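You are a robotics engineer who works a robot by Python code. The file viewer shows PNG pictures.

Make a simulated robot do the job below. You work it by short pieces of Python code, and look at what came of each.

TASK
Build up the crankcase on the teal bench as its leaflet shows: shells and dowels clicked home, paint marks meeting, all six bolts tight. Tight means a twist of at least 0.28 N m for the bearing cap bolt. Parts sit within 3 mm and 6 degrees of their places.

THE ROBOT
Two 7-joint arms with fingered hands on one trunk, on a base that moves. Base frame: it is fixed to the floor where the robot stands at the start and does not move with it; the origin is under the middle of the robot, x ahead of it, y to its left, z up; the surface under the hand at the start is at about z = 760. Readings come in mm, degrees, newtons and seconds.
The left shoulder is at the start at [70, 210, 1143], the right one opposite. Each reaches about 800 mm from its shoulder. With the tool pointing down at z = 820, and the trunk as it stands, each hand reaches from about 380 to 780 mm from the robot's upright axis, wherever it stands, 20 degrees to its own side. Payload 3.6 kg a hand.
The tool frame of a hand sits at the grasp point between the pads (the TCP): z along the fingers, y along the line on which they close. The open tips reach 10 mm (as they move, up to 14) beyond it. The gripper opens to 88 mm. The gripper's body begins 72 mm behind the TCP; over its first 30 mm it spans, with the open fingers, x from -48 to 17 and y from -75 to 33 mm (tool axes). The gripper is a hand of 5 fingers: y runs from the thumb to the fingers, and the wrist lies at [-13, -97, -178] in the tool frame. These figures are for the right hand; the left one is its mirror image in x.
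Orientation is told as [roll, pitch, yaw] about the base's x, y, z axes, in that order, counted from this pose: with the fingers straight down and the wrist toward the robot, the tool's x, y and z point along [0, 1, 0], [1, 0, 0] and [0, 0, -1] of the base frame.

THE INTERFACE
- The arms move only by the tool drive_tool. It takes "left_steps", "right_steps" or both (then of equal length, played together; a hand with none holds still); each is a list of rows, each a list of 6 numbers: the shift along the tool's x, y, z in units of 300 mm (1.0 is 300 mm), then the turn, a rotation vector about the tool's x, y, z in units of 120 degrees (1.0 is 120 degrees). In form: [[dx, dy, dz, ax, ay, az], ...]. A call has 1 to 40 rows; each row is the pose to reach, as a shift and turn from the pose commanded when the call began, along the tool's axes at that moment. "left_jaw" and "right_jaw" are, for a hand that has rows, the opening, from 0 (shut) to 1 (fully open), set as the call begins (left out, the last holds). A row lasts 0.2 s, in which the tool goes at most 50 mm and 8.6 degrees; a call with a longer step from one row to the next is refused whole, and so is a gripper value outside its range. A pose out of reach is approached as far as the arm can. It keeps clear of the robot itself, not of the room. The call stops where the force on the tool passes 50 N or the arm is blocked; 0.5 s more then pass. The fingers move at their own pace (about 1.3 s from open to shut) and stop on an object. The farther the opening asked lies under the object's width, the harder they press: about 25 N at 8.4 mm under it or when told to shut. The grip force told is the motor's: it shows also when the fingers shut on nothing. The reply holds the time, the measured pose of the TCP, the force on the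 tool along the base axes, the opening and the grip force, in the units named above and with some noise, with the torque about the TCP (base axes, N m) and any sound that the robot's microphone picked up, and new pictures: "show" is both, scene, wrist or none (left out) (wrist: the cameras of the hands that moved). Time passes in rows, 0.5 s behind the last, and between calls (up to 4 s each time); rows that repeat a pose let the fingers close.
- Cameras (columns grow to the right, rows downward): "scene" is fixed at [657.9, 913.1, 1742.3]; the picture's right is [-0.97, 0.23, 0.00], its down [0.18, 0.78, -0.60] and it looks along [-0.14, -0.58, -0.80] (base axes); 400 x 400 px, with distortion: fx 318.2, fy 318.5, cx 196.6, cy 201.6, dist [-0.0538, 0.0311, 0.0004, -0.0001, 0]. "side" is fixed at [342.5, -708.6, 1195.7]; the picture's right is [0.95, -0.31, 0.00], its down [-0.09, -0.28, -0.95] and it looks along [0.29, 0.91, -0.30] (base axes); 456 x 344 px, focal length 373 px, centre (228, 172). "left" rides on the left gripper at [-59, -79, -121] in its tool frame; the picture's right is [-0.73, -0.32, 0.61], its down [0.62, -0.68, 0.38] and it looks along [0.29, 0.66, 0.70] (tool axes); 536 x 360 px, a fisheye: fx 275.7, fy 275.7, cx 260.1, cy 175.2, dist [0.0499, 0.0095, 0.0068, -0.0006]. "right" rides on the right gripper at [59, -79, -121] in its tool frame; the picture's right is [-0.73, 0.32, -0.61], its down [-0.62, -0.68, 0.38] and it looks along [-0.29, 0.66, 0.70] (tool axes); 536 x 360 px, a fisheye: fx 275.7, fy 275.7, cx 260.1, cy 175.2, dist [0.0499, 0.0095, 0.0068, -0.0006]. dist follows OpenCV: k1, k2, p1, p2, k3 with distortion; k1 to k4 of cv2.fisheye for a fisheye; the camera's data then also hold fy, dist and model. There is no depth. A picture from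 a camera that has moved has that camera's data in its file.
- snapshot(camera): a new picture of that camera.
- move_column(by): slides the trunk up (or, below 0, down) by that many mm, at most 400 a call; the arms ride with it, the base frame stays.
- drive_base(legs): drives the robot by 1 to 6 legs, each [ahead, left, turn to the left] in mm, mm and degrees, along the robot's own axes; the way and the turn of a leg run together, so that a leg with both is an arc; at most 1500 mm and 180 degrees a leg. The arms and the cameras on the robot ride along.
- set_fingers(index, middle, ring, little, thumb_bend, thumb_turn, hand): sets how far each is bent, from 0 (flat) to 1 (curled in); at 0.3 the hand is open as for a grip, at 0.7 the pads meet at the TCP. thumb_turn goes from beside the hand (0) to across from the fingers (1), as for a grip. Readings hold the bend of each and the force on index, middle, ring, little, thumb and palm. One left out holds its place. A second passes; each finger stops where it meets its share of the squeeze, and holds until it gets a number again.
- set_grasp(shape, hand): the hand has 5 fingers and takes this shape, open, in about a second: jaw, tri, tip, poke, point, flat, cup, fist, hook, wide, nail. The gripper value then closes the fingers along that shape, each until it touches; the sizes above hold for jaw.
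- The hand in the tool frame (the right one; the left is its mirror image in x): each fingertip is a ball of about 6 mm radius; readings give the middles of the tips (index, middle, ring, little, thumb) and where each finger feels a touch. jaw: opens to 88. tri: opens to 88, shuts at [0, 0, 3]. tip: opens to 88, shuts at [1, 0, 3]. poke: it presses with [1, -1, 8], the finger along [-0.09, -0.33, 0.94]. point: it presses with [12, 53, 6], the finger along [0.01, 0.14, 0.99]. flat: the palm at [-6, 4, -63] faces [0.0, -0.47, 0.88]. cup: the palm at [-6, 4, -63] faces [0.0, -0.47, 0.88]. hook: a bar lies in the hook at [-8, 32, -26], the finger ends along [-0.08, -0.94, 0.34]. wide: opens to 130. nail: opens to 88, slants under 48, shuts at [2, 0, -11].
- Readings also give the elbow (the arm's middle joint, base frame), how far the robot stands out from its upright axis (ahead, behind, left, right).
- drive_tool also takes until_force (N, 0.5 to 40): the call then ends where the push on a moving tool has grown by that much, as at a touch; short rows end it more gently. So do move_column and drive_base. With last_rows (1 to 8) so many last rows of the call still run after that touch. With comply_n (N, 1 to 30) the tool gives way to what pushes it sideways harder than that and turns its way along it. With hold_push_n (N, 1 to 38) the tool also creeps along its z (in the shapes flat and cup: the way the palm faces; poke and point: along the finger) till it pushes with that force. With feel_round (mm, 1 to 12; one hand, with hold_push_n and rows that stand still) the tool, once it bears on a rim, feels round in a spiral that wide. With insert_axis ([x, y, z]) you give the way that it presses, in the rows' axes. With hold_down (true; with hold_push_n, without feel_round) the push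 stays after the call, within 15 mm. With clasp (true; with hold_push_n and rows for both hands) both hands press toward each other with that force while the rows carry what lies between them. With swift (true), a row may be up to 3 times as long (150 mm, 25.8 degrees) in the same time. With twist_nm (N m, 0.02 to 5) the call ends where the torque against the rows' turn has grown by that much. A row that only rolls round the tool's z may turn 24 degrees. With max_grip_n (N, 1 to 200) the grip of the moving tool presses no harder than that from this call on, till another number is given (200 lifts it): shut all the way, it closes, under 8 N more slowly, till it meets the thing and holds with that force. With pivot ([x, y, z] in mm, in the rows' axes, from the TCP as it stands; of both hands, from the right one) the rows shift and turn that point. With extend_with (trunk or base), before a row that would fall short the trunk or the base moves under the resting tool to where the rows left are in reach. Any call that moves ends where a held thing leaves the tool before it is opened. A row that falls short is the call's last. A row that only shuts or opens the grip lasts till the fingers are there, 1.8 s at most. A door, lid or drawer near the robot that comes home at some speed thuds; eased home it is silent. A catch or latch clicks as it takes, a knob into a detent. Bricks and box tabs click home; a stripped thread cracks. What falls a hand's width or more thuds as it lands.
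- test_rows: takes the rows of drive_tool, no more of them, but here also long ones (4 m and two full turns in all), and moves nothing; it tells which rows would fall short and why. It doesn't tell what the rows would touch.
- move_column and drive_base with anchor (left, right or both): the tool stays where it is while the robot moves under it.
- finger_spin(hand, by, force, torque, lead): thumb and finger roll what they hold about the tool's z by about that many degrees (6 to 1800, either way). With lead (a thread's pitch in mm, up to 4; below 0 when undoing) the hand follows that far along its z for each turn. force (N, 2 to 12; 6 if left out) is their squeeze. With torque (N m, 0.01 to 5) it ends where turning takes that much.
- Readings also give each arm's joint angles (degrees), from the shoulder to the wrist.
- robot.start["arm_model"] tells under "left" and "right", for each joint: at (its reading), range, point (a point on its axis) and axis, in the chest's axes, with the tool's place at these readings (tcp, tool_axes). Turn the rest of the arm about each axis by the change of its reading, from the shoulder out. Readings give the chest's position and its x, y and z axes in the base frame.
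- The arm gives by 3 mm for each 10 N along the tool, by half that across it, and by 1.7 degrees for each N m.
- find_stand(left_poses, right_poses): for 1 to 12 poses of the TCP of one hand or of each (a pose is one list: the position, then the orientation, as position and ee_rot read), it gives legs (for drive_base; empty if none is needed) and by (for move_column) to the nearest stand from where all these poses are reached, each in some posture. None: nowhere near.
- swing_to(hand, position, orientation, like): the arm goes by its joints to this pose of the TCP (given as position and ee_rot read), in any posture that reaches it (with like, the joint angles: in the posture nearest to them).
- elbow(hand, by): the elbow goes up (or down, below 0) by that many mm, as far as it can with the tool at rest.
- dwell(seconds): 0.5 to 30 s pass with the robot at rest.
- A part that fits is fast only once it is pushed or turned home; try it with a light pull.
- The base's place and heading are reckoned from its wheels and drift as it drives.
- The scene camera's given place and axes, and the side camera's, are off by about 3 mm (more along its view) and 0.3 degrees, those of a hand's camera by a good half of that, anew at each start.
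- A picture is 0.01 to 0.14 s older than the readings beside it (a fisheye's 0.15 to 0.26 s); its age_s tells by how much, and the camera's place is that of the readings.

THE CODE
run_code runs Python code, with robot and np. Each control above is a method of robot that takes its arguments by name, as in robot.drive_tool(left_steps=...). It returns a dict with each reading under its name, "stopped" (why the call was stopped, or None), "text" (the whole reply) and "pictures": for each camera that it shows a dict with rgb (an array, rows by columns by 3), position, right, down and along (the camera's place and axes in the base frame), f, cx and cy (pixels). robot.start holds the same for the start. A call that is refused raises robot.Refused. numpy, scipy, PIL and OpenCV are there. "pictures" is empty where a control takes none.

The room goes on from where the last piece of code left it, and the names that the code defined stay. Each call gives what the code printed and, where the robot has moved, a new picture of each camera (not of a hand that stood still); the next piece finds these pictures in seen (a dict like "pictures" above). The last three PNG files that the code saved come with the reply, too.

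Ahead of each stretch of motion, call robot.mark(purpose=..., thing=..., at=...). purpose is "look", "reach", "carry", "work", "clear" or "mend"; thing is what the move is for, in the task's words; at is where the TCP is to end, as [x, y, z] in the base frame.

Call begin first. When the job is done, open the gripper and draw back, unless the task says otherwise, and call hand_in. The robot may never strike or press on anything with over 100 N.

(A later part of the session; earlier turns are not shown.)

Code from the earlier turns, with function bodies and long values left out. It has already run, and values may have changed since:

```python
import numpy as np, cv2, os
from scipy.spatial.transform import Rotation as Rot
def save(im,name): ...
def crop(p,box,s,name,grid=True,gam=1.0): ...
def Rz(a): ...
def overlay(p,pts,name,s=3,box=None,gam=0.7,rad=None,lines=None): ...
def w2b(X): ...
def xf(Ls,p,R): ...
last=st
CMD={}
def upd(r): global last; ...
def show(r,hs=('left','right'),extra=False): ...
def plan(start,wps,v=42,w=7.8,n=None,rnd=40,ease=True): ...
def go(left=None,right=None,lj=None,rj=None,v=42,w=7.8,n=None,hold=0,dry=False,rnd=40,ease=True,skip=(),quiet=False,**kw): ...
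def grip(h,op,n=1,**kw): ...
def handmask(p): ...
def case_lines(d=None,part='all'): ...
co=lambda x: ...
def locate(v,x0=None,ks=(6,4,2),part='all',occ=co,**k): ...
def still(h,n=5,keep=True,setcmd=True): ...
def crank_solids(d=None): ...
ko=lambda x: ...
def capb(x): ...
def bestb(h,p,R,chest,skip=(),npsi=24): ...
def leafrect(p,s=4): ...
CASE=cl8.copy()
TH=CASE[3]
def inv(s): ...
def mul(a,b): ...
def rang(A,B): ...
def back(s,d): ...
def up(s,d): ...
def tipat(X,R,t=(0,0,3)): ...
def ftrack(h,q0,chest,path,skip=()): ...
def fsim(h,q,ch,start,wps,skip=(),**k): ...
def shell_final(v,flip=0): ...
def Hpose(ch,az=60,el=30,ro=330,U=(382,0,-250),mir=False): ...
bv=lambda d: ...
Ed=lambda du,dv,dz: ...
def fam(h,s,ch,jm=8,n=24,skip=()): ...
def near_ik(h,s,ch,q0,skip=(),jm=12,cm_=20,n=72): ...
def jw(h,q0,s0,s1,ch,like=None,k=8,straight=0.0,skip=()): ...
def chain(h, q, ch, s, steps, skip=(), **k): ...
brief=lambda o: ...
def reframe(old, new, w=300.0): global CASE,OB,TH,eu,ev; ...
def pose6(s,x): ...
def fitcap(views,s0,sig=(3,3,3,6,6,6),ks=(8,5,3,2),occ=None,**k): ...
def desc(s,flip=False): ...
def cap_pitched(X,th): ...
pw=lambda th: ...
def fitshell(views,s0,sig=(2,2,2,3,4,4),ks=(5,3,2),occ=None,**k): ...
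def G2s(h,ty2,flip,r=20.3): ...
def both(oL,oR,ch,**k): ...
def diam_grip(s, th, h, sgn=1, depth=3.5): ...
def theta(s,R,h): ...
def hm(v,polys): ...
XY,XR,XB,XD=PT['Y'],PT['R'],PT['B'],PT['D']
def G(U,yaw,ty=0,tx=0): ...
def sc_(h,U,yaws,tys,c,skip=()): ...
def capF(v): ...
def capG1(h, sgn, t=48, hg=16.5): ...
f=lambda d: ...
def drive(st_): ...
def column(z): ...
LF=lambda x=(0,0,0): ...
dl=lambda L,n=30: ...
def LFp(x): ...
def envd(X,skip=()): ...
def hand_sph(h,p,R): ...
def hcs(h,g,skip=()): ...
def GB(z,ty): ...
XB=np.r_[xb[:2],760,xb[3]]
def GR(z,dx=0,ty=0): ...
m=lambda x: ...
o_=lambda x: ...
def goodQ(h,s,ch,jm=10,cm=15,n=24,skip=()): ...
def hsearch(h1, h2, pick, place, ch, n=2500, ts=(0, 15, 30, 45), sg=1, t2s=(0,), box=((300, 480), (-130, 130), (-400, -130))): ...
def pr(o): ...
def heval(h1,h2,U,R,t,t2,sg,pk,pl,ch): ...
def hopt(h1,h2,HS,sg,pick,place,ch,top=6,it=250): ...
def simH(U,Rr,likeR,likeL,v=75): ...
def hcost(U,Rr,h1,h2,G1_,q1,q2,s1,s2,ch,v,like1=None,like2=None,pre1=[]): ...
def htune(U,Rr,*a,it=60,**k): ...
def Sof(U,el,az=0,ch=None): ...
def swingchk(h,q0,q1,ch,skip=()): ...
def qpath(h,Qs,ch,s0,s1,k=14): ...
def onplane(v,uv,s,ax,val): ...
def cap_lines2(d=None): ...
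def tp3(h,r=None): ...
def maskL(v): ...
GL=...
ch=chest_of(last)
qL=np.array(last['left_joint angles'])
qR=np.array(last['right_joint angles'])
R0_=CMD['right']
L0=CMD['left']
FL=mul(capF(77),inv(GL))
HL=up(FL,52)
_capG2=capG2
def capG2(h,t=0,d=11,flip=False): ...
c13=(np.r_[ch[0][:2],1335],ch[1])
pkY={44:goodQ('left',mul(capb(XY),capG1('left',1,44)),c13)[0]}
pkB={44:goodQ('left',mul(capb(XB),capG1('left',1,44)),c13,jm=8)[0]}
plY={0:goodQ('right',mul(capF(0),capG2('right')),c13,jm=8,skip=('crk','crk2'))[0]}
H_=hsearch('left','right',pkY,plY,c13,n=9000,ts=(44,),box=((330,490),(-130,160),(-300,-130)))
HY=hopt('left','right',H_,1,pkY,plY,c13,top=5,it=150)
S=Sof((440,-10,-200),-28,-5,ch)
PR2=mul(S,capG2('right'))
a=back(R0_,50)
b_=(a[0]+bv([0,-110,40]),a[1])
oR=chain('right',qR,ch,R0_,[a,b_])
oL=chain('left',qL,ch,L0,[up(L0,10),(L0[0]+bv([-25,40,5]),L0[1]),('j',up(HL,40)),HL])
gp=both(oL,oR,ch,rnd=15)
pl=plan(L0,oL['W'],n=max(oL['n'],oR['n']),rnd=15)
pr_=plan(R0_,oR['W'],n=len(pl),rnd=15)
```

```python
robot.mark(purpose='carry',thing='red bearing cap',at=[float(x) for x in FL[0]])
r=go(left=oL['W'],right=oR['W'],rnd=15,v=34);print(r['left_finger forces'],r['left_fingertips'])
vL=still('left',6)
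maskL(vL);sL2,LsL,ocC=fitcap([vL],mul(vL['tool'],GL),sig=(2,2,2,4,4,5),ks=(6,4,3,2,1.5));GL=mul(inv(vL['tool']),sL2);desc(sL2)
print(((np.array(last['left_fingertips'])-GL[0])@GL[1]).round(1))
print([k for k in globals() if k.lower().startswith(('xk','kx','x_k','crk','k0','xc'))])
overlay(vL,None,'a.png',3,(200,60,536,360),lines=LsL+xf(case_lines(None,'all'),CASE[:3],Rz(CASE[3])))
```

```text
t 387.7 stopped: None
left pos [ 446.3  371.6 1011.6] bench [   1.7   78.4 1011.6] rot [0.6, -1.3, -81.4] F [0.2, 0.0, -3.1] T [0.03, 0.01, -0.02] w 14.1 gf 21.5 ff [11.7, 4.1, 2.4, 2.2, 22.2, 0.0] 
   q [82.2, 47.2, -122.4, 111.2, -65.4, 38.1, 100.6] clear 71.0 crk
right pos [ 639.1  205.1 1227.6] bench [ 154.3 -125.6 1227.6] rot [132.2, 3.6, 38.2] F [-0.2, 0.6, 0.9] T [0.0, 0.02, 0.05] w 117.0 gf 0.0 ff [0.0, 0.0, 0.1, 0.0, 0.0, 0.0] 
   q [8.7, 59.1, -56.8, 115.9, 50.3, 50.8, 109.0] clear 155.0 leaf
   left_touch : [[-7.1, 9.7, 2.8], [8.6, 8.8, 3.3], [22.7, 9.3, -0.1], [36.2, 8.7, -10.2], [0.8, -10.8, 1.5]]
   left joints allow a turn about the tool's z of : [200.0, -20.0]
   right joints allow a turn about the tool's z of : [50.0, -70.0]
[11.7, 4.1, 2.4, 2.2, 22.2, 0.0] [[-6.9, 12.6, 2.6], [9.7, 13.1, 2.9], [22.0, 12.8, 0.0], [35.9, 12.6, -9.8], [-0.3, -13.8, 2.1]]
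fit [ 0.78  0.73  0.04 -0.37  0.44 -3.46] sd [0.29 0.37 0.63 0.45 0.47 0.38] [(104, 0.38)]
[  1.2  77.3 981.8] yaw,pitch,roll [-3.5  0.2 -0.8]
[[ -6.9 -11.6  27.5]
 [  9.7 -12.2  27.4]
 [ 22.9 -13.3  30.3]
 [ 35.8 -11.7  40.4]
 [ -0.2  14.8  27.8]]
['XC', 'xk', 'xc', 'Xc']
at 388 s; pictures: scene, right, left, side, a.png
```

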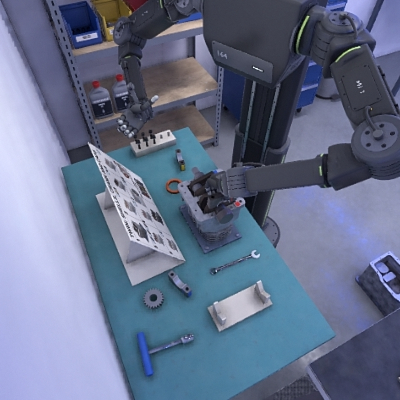

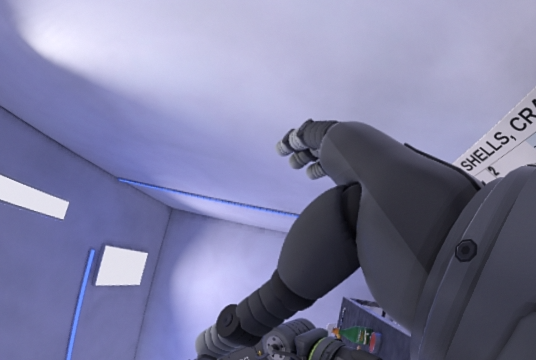

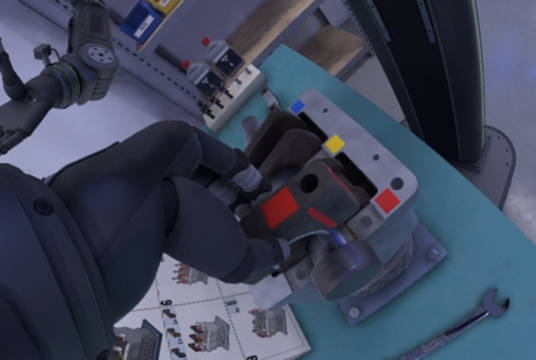

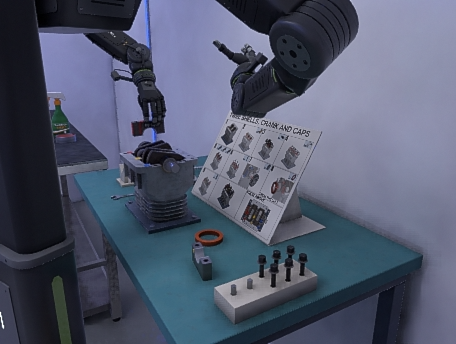

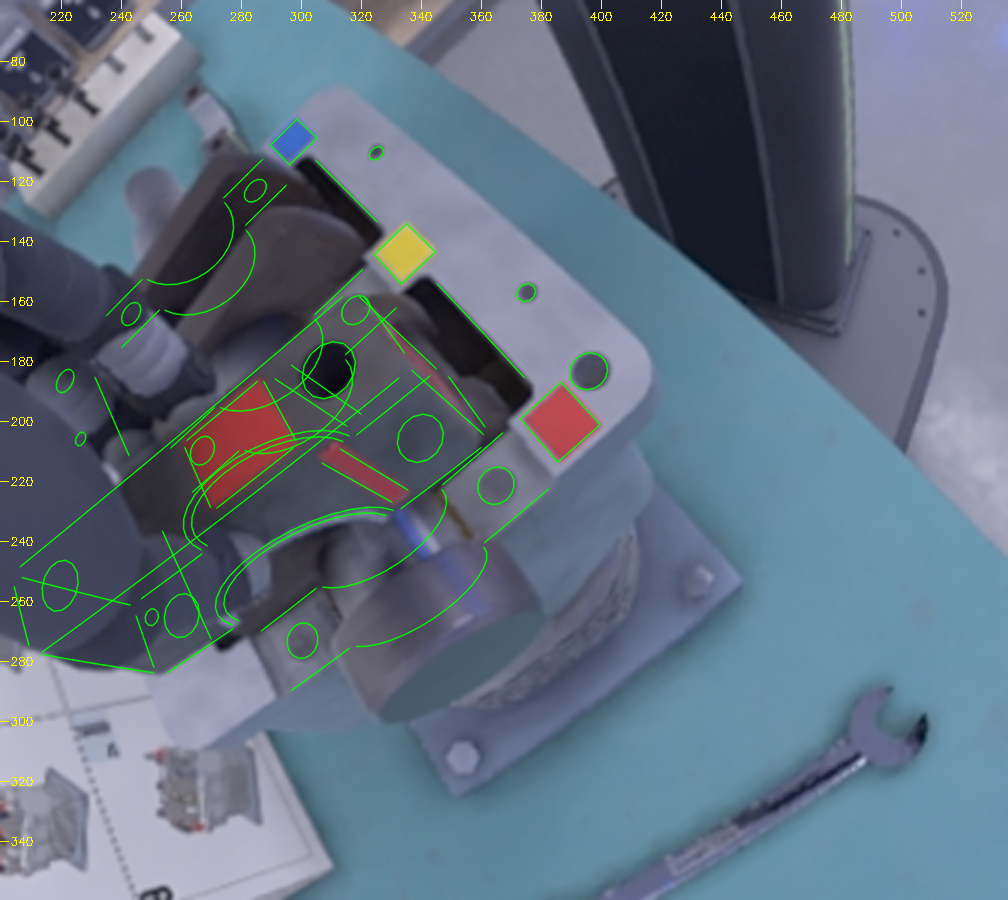

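```python
crk=lambda:ko(np.r_[0,0,CASE[2],0,0,-.7])
def loc2(v,extra=(),x0=None,**k):
    o=np.concatenate([crk()]+list(extra))
    return locate(v,x0,occ=lambda x:np.concatenate([co(x),o]),**k)
vL['mask']=np.maximum(vL['mask'],handmask(vL))
xc=loc2(vL,[ocC],ks=(4,3,2,1.5));print(w2b(xc[:3]).round(2),xc[3]-TH)
for P,y0,y1 in crank_solids(None): print(round(y0,1),round(y1,1),np.array(P).min(0).round(1),np.array(P).max(0).round(1))
P=np.array(crank_solids(None)[5][0]);print(P.round(1).tolist())
```

```text
fit [460.89 296.11 930.71  12.51] sd [0.11 0.24 0.39 0.09] [(170, 0.16)]
[-2.3000e-01  1.5000e+00  9.3071e+02] 0.12242658745322998
12.0 25.0 [-47.9 -34.7] [49.3 34.7]
50.0 63.0 [-47.9 -34.7] [49.3 34.7]
25.0 50.0 [-43.3 -15.5] [-12.3  15.5]
-12.0 -25.0 [-49.3 -34.7] [47.9 34.7]
-50.0 -63.0 [-49.3 -34.7] [47.9 34.7]
-25.0 -50.0 [ 12.3 -15.5] [43.3 15.5]
-12.0 12.0 [-19.8 -19.8] [19.8 19.8]
63.0 86.9 [-19.8 -19.8] [19.8 19.8]
-63.0 -87.4 [-19.8 -19.8] [19.8 19.8]
86.9 107.6 [-24.8 -24.8] [24.8 24.8]
-87.4 -123.5 [-11.8 -11.8] [11.8 11.8]
[[43.3, 0.0], [42.5, 4.8], [40.3, 9.1], [36.9, 12.5], [32.6, 14.7], [27.8, 15.5], [23.0, 14.7], [18.7, 12.5], [15.3, 9.1], [13.1, 4.8], [12.3, 0.0], [13.1, -4.8], [15.3, -9.1], [18.7, -12.5], [23.0, -14.7], [27.8, -15.5], [32.6, -14.7], [36.9, -12.5], [40.3, -9.1], [42.5, -4.8], [43.3, -0.0]]
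at 388 s; pictures: none, as the robot has not moved
```

```python
CS=(xc[:3].copy(),Rz(xc[3]))
def seat(CS,v,dz=0,yaw=0,du=0): return (CS[0]+CS[1]@[du,v,dz],CS[1]@Rz(yaw))
T=mul(seat(CS,76.2,36,.7),inv(GL));T2=mul(seat(CS,75.8,20,.3),inv(GL))
r=go(left=[T,T2],v=8,w=3,rnd=3,until_force=3)
def chk(h,G_,mask,gam=.6):
    v=still(h,6);mask(v)
    s,Ls,oc=fitcap([v],mul(v['tool'],G_),sig=(2,2,2,4,4,5),ks=(6,4,3,2,1.5),occ=crk());v['mask']=np.maximum(v['mask'],handmask(v))
    x=loc2(v,[oc],x0=np.r_[CS[0],TH],ks=(4,3,2,1.5));C=(x[:3].copy(),Rz(x[3]));E=mul(inv(C),s)
    print('cap in case',E[0].round(2),Rot.from_matrix(E[1]).as_euler('ZYX',degrees=True).round(1))
    G2=mul(inv(v['tool']),s);print('tips',((np.array(last[h+'_fingertips'])-G2[0])@G2[1]).round(1).tolist(),last[h+'_mean force'])
    box=(220,110,450,330) if h=='left' else (70,110,300,330)
    save(np.hstack([overlay(v,None,None,4,box,gam=gam,lines=Ls+xf(case_lines(None,'all'),*C)),crop(v,box,4,None,gam=gam)]),'a.png');return G2,C,v
GL,CS,vL=chk('left',GL,maskL)
```

```text
t 390.0 stopped: None
left pos [445.4 370.4 980.9] bench [6.000e-01 7.740e+01 9.809e+02] rot [0.7, -0.5, -77.4] F [0.2, -0.4, -4.3] T [0.0, 0.01, -0.01] w 14.1 gf 21.1 ff [12.0, 4.5, 0.8, 1.3, 19.0, 0.0] 
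   q [78.9, 45.9, -124.2, 108.9, -68.5, 32.5, 103.3] clear 40.0 crk
   left_touch : [[-4.7, 9.9, 2.3], [9.9, 9.8, 3.3], [22.4, 8.7, 0.5], [36.7, 7.8, -9.3], [-0.1, -9.8, 1.0]]
   left joints allow a turn about the tool's z of : [200.0, -20.0]
fit [ 0.58  0.24  0.14  0.94 -0.86  2.02] sd [0.36 0.36 0.61 0.44 0.57 0.44] [(109, 0.33)]
fit [461.41 296.43 930.3   12.4 ] sd [0.11 0.25 0.36 0.09] [(142, 0.18)]
cap in case [-0.25 75.51 20.51] [ 2.4 -0.9  1. ]
tips [[-5.4, -10.9, 27.0], [9.1, -12.3, 27.3], [22.3, -13.8, 30.0], [35.8, -11.5, 39.5], [0.7, 14.3, 27.1]] [0.09, 0.12, -3.6]
at 390 s; pictures: scene, left, side, a.png
```

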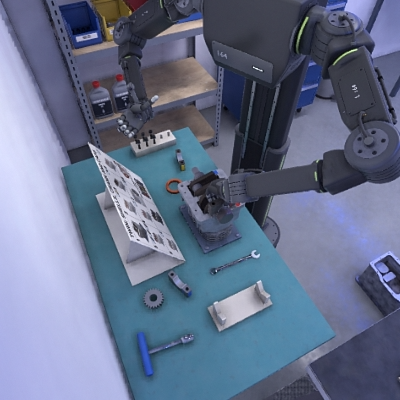

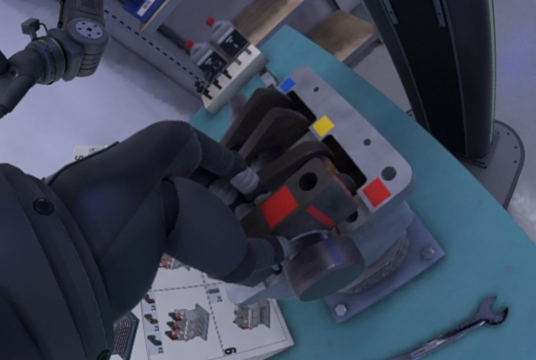

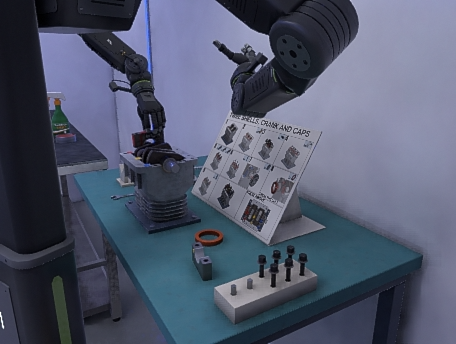

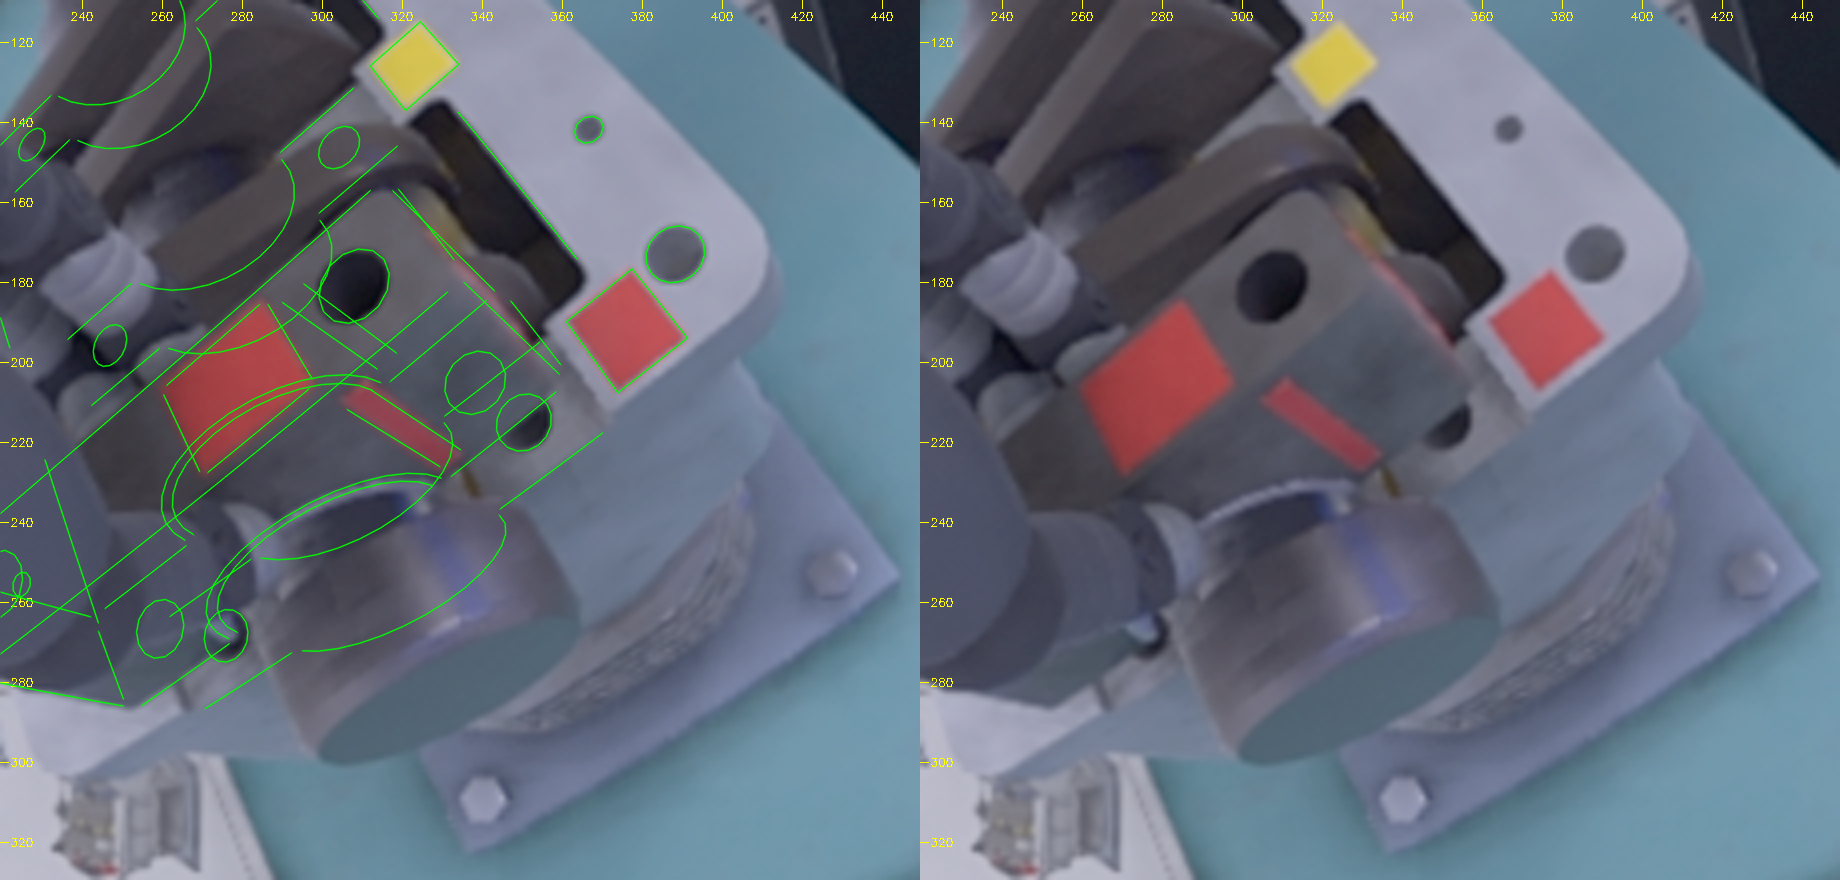

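```python
T=mul(seat(CS,75.1,14,1.0),inv(GL));T2=mul(seat(CS,75.1,2,1.0),inv(GL))
r=go(left=[T,T2],v=2.5,w=2,rnd=2,until_force=3,ease=False);print(r.get('left_touch'),r['left_finger forces'])
GL,CS,vL=chk('left',GL,maskL)
```

```text
t 392.4 stopped: stopped in row 7 (left hand): the force on the tool changed by as much as was asked; the commanded pose now lies on the row's line, as far along as the tool got
left pos [445.2 370.6 969.5] bench [4.000e-01 7.760e+01 9.695e+02] rot [-0.3, -1.7, -78.7] F [0.0, -0.1, -4.0] T [0.02, -0.02, -0.05] w 14.2 gf 20.7 ff [12.5, 4.2, 0.7, 1.5, 19.1, 0.1] 
   q [76.0, 45.1, -122.3, 105.5, -65.2, 34.7, 98.4] clear 29.0 crk
   left_touch : [[-5.0, 10.2, 3.7], [8.3, 9.8, 1.6], [22.3, 8.1, 0.3], [36.5, 7.8, -9.7], [0.0, -10.0, 1.0]]
   left joints allow a turn about the tool's z of : [200.0, -20.0]
   stopped in row 7 (left hand) : the force on the tool changed by as much as was asked; the commanded pose now lies on the row's line, as far along as the tool got
[[-5.0, 10.2, 3.7], [8.3, 9.8, 1.6], [22.3, 8.1, 0.3], [36.5, 7.8, -9.7], [0.0, -10.0, 1.0]] [12.5, 4.2, 0.7, 1.5, 19.1, 0.1]
fit [-0.43  0.13 -0.17  0.24  0.17  0.14] sd [0.28 0.38 0.65 0.45 0.48 0.41] [(111, 0.4)]
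fit [461.4  296.6  930.66  12.43] sd [0.1  0.28 0.38 0.09] [(130, 0.16)]
cap in case [-0.89 75.41  9.16] [1.3 0.4 0.1]
tips [[-5.1, -10.9, 27.2], [9.4, -12.3, 27.6], [22.9, -12.8, 30.3], [36.5, -12.0, 40.9], [1.1, 14.3, 27.2]] [0.41, 0.71, -3.45]
at 393 s; pictures: scene, left, side, a.png
```

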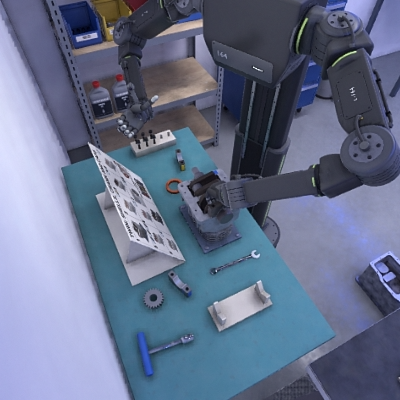

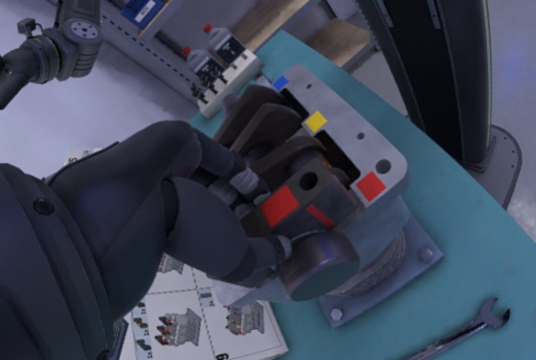

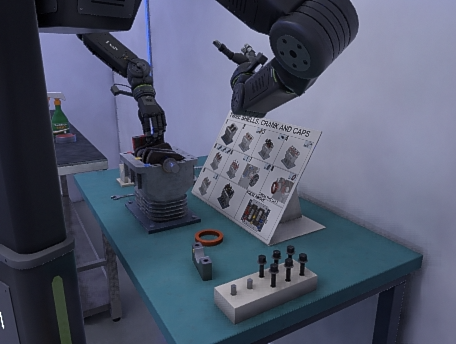

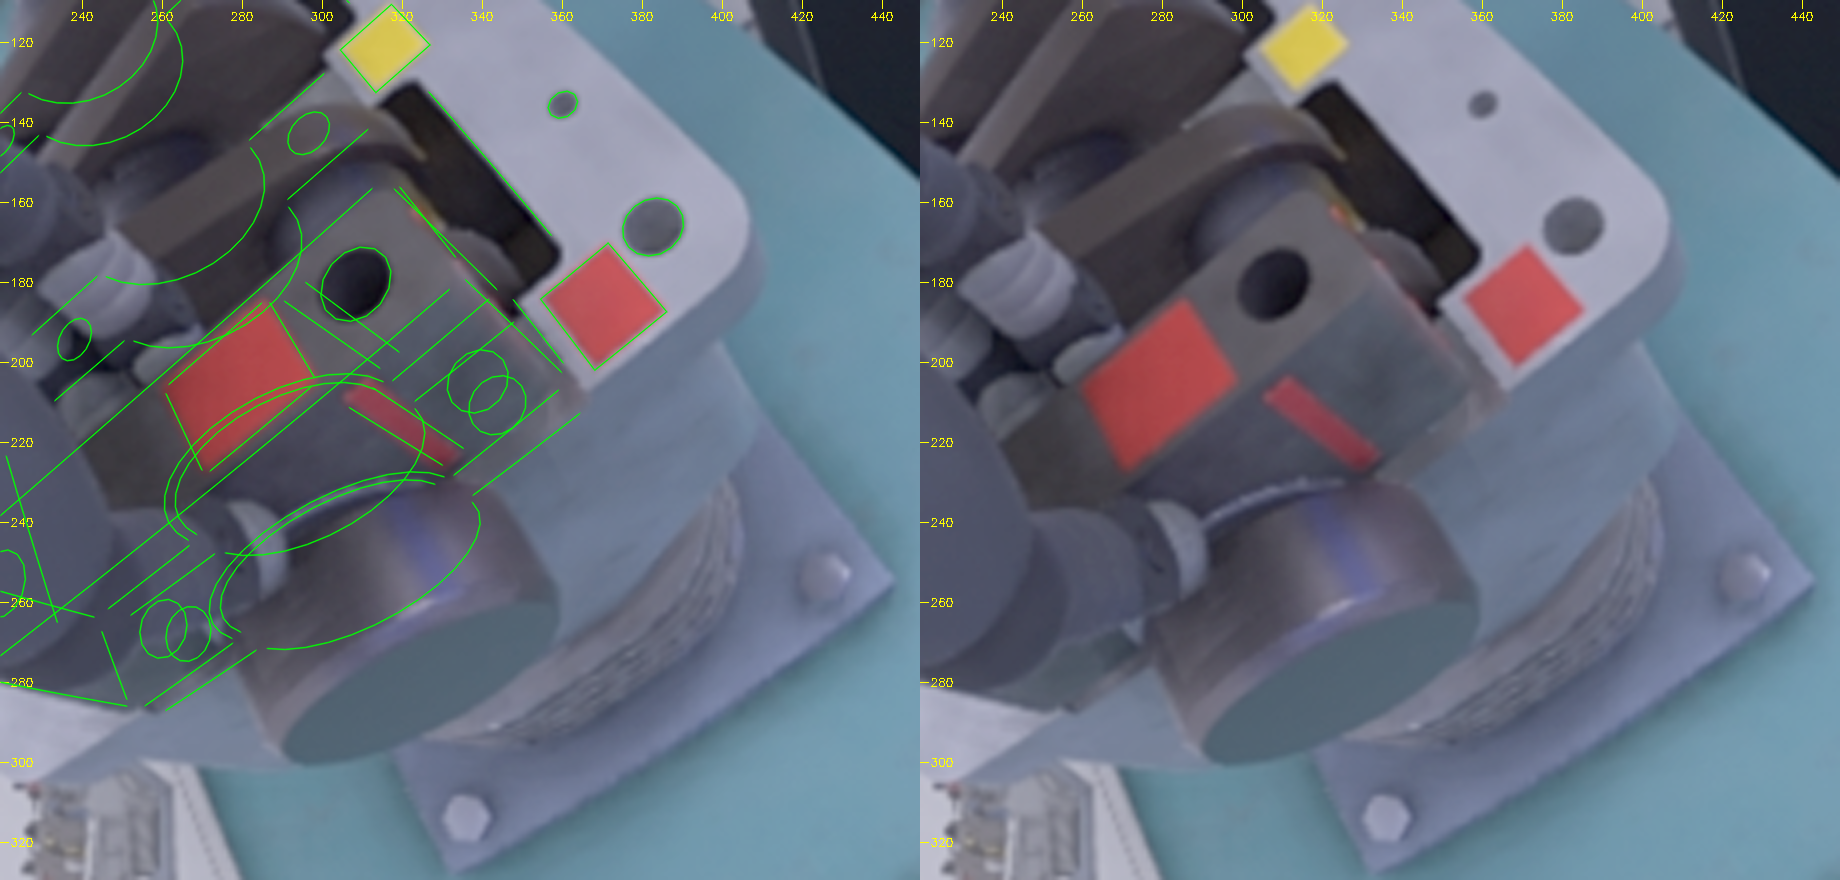

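```python
T=mul(seat(CS,75.1,8.8,.3,-.2),inv(GL));T=(T[0],Rz(-.9)@CMD['left'][1])
r=go(left=[T],quiet=True)
robot.mark(purpose='work',thing='red bearing cap',at=[float(x) for x in T[0]])
r=upd(robot.drive_tool(left_steps=[[0]*6]*3,max_grip_n=3.2));show(r,['left']);print(r['left_fingertips'])
G_=(GL[0]+[0,0,8.8],GL[1])
GL2,CS,vL=chk('left',G_,maskL)
```

```text
t 394.7 stopped: None
left pos [445.1 370.8 969.1] bench [4.000e-01 7.780e+01 9.691e+02] rot [-0.3, -1.5, -79.6] F [-0.4, -0.3, -2.9] T [0.01, -0.02, 0.02] w 15.5 gf 3.2 ff [2.4, 0.5, 1.7, 0.1, 4.1, 0.0] 
   q [75.7, 44.6, -121.9, 104.9, -64.7, 35.6, 97.4] clear 29.0 crk
   left_mean force : [-0.69, 0.15, -2.81]
   left_touch : [[-5.5, 9.1, 3.4], [8.5, 8.6, 3.0], [24.5, 11.5, 4.6], None, [-0.1, -10.7, 0.6]]
   right_mean force : [0.26, 0.17, 0.03]
   left joints allow a turn about the tool's z of : [200.0, -20.0]
[[-5.7, 14.0, 2.7], [9.9, 13.4, 2.6], [23.2, 13.1, 0.2], [35.8, 12.8, -10.7], [-0.3, -15.8, 3.0]]
fit [-0.84  0.05  0.61 -1.15  0.31  0.76] sd [0.25 0.38 0.61 0.41 0.45 0.36] [(115, 0.32)]
fit [461.26 296.68 930.63  12.39] sd [0.1  0.28 0.38 0.1 ] [(126, 0.15)]
cap in case [-1.11 74.38  1.04] [ 1.2  0.8 -1. ]
tips [[-5.5, -13.0, 35.7], [10.1, -13.3, 35.9], [24.5, -13.9, 37.5], [35.9, -14.0, 49.3], [1.6, 16.4, 35.2]] [-0.32, -0.03, -1.53]
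at 395 s; pictures: scene, side, a.png
```

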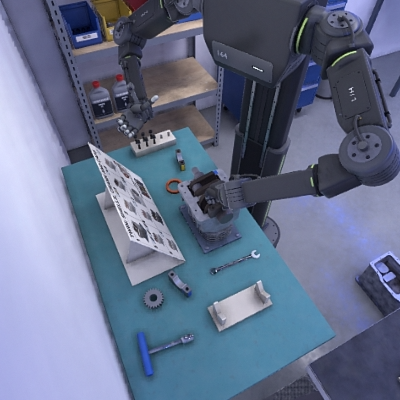

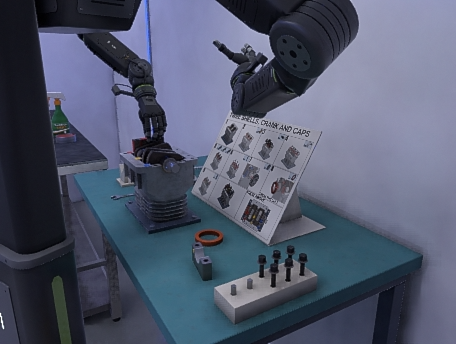

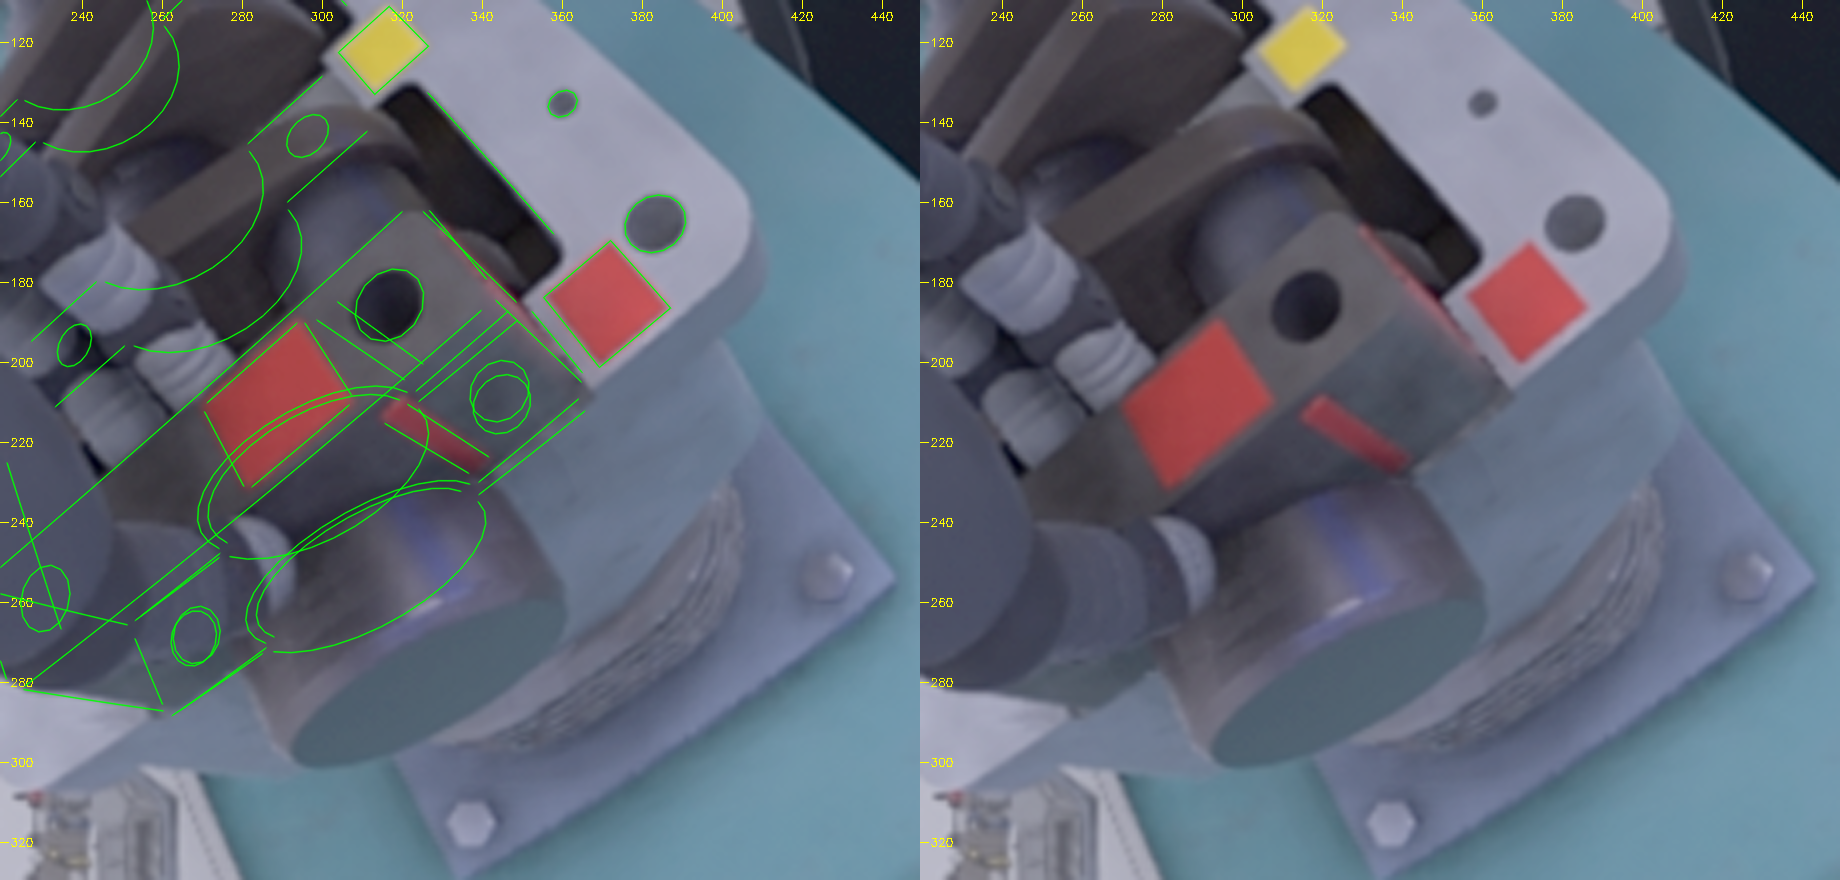

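```python
r=grip('left',0.30,max_grip_n=200)
s0=CMD['left'];r=go(left=[up(s0,14)],v=10,quiet=True)
def maskL2(v): v['mask']=handmask(v)
G_=mul(inv(CMD['left']),seat(CS,75))
GL2,CS,vL=chk('left',G_,maskL2)
```

```text
t 396.6 stopped: None
left pos [445.4 368.8 968.4] bench [2.000e-01 7.580e+01 9.684e+02] rot [-0.4, -1.5, -79.6] F [-0.1, -0.3, 0.5] T [0.02, -0.02, 0.04] w 24.6 gf 0.1 ff [0.0, 0.1, 0.2, 0.0, 0.0, 0.1] 
   q [75.7, 44.6, -121.9, 104.8, -64.7, 35.6, 97.4] clear 29.0 crk
   tips [[-5.0, 19.7, 3.6], [8.4, 18.9, 3.0], [24.1, 19.1, -1.0], [36.7, 17.4, -10.2], [0.1, -20.0, 3.1]] bend [0.58, 0.58, 0.59, 0.62, 0.59, 1.0]
   left_mean force : [-0.02, -0.11, 0.17]
   right_mean force : [-0.04, 0.13, 0.08]
   left joints allow a turn about the tool's z of : [200.0, -20.0]
fit [-1.01 -0.97  1.9   0.18  1.03  0.87] sd [0.25 0.32 0.55 0.42 0.4  0.28] [(124, 0.26)]
fit [461.51 296.2  931.29  12.47] sd [0.11 0.3  0.4  0.1 ] [(126, 0.17)]
cap in case [-1.25 74.41  0.45] [0.8 1.  0.2]
tips [[-5.5, -17.6, 48.4], [7.9, -17.5, 49.1], [23.7, -19.3, 51.9], [35.5, -20.4, 62.2], [1.6, 21.8, 47.7]] [0.25, 0.13, 0.0]
at 398 s; pictures: scene, left, side, a.png
```

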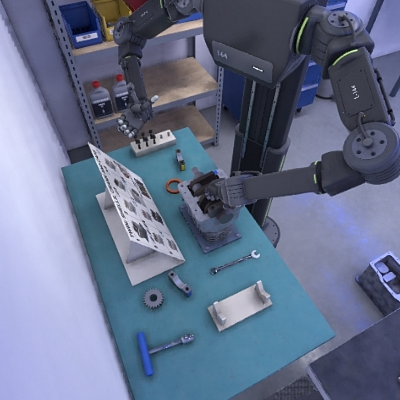

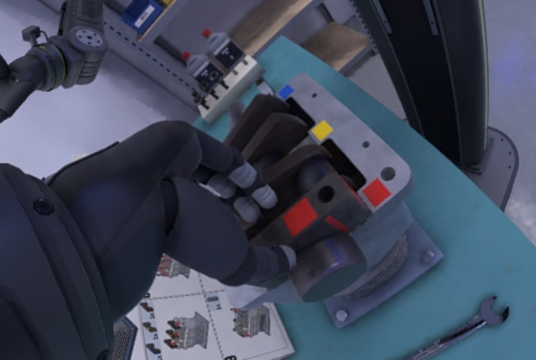

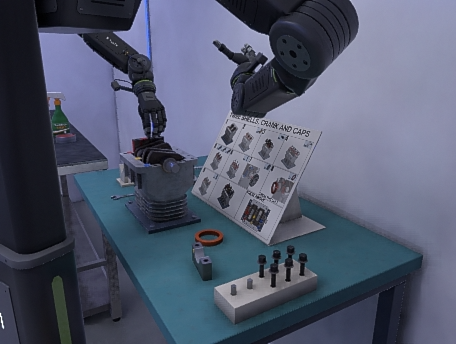

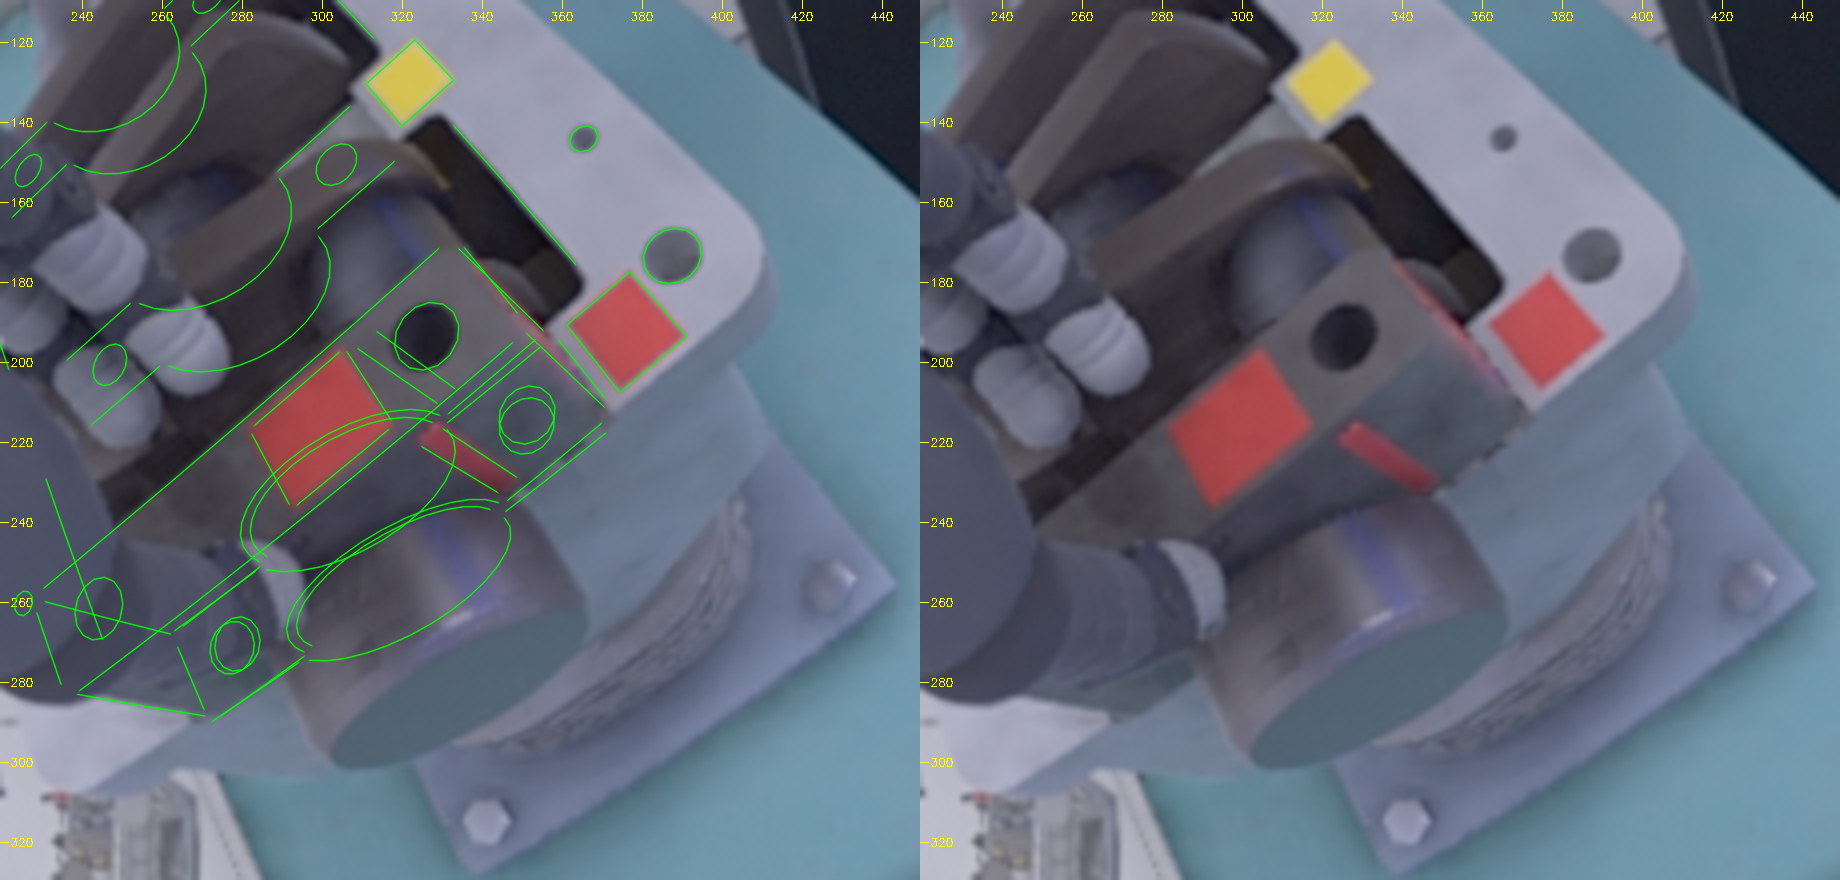

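```python
s0=CMD['left'];T=(s0[0]+bv([0,-.5,-9]),s0[1])
r=grip('left',0.03,max_grip_n=5)
r=go(left=[T],v=2,ease=False,until_force=12);print(r.get('left_touch'))
G_=mul(inv(CMD['left']),seat(CS,74.5));GL2,CS,vL=chk('left',G_,maskL)
```

```text
t 399.3 stopped: None
left pos [444.3 369.9 982.7] bench [-6.000e-01  7.710e+01  9.827e+02] rot [-0.3, -1.6, -79.5] F [-1.1, 0.0, -0.9] T [0.02, -0.02, -0.03] w 0.6 gf 0.0 ff [0.1, 0.1, 0.1, 0.1, 0.0, 0.0] 
   q [77.6, 45.6, -122.0, 107.0, -65.1, 36.3, 99.0] clear 42.0 crk
   tips [[-5.3, 7.2, 4.1], [9.7, 7.9, 4.1], [23.9, 8.0, -0.1], [35.6, 8.8, -9.7], [-0.3, -7.6, 3.2]] bend [0.68, 0.68, 0.69, 0.69, 0.7, 1.0]
   left_mean force : [0.04, -0.24, -0.15]
   right_mean force : [0.11, -0.01, -0.07]
   left joints allow a turn about the tool's z of : [200.0, -20.0]
t 401.1 stopped: stopped in row 5 (left hand): the force on the tool changed by as much as was asked; the commanded pose now lies on the row's line, as far along as the tool got
left pos [446.7 371.2 979.6] bench [  2.   77.9 979.6] rot [-0.3, -1.6, -79.5] F [-0.1, 0.6, 2.4] T [0.01, -0.03, -0.02] w 2.4 gf 0.0 ff [0.7, 0.3, 0.0, 0.0, 1.2, 0.1] 
   q [77.2, 45.3, -121.9, 106.5, -65.0, 36.2, 98.8] clear 39.0 crk
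   left_touch : [[-8.3, 8.9, 9.7], [6.5, 5.8, 9.9], None, None, [1.9, -9.7, 10.6]]
   left joints allow a turn about the tool's z of : [200.0, -20.0]
   stopped in row 5 (left hand) : the force on the tool changed by as much as was asked; the commanded pose now lies on the row's line, as far along as the tool got
[[-8.3, 8.9, 9.7], [6.5, 5.8, 9.9], None, None, [1.9, -9.7, 10.6]]
fit [-0.3   0.4  -0.42 -0.16  1.24  1.02] sd [0.29 0.35 0.64 0.44 0.43 0.3 ] [(117, 0.34)]
fit [461.98 296.85 930.76  12.49] sd [0.1  0.28 0.41 0.09] [(126, 0.14)]
cap in case [-1.42 74.45  0.63] [ 0.9  1.3 -0. ]
tips [[-3.4, -6.6, 45.7], [11.1, -6.1, 46.8], [24.5, -7.9, 49.4], [36.0, -9.0, 59.3], [1.0, 9.9, 46.7]] [0.37, 1.22, 2.21]
at 402 s; pictures: scene, left, side, a.png
```

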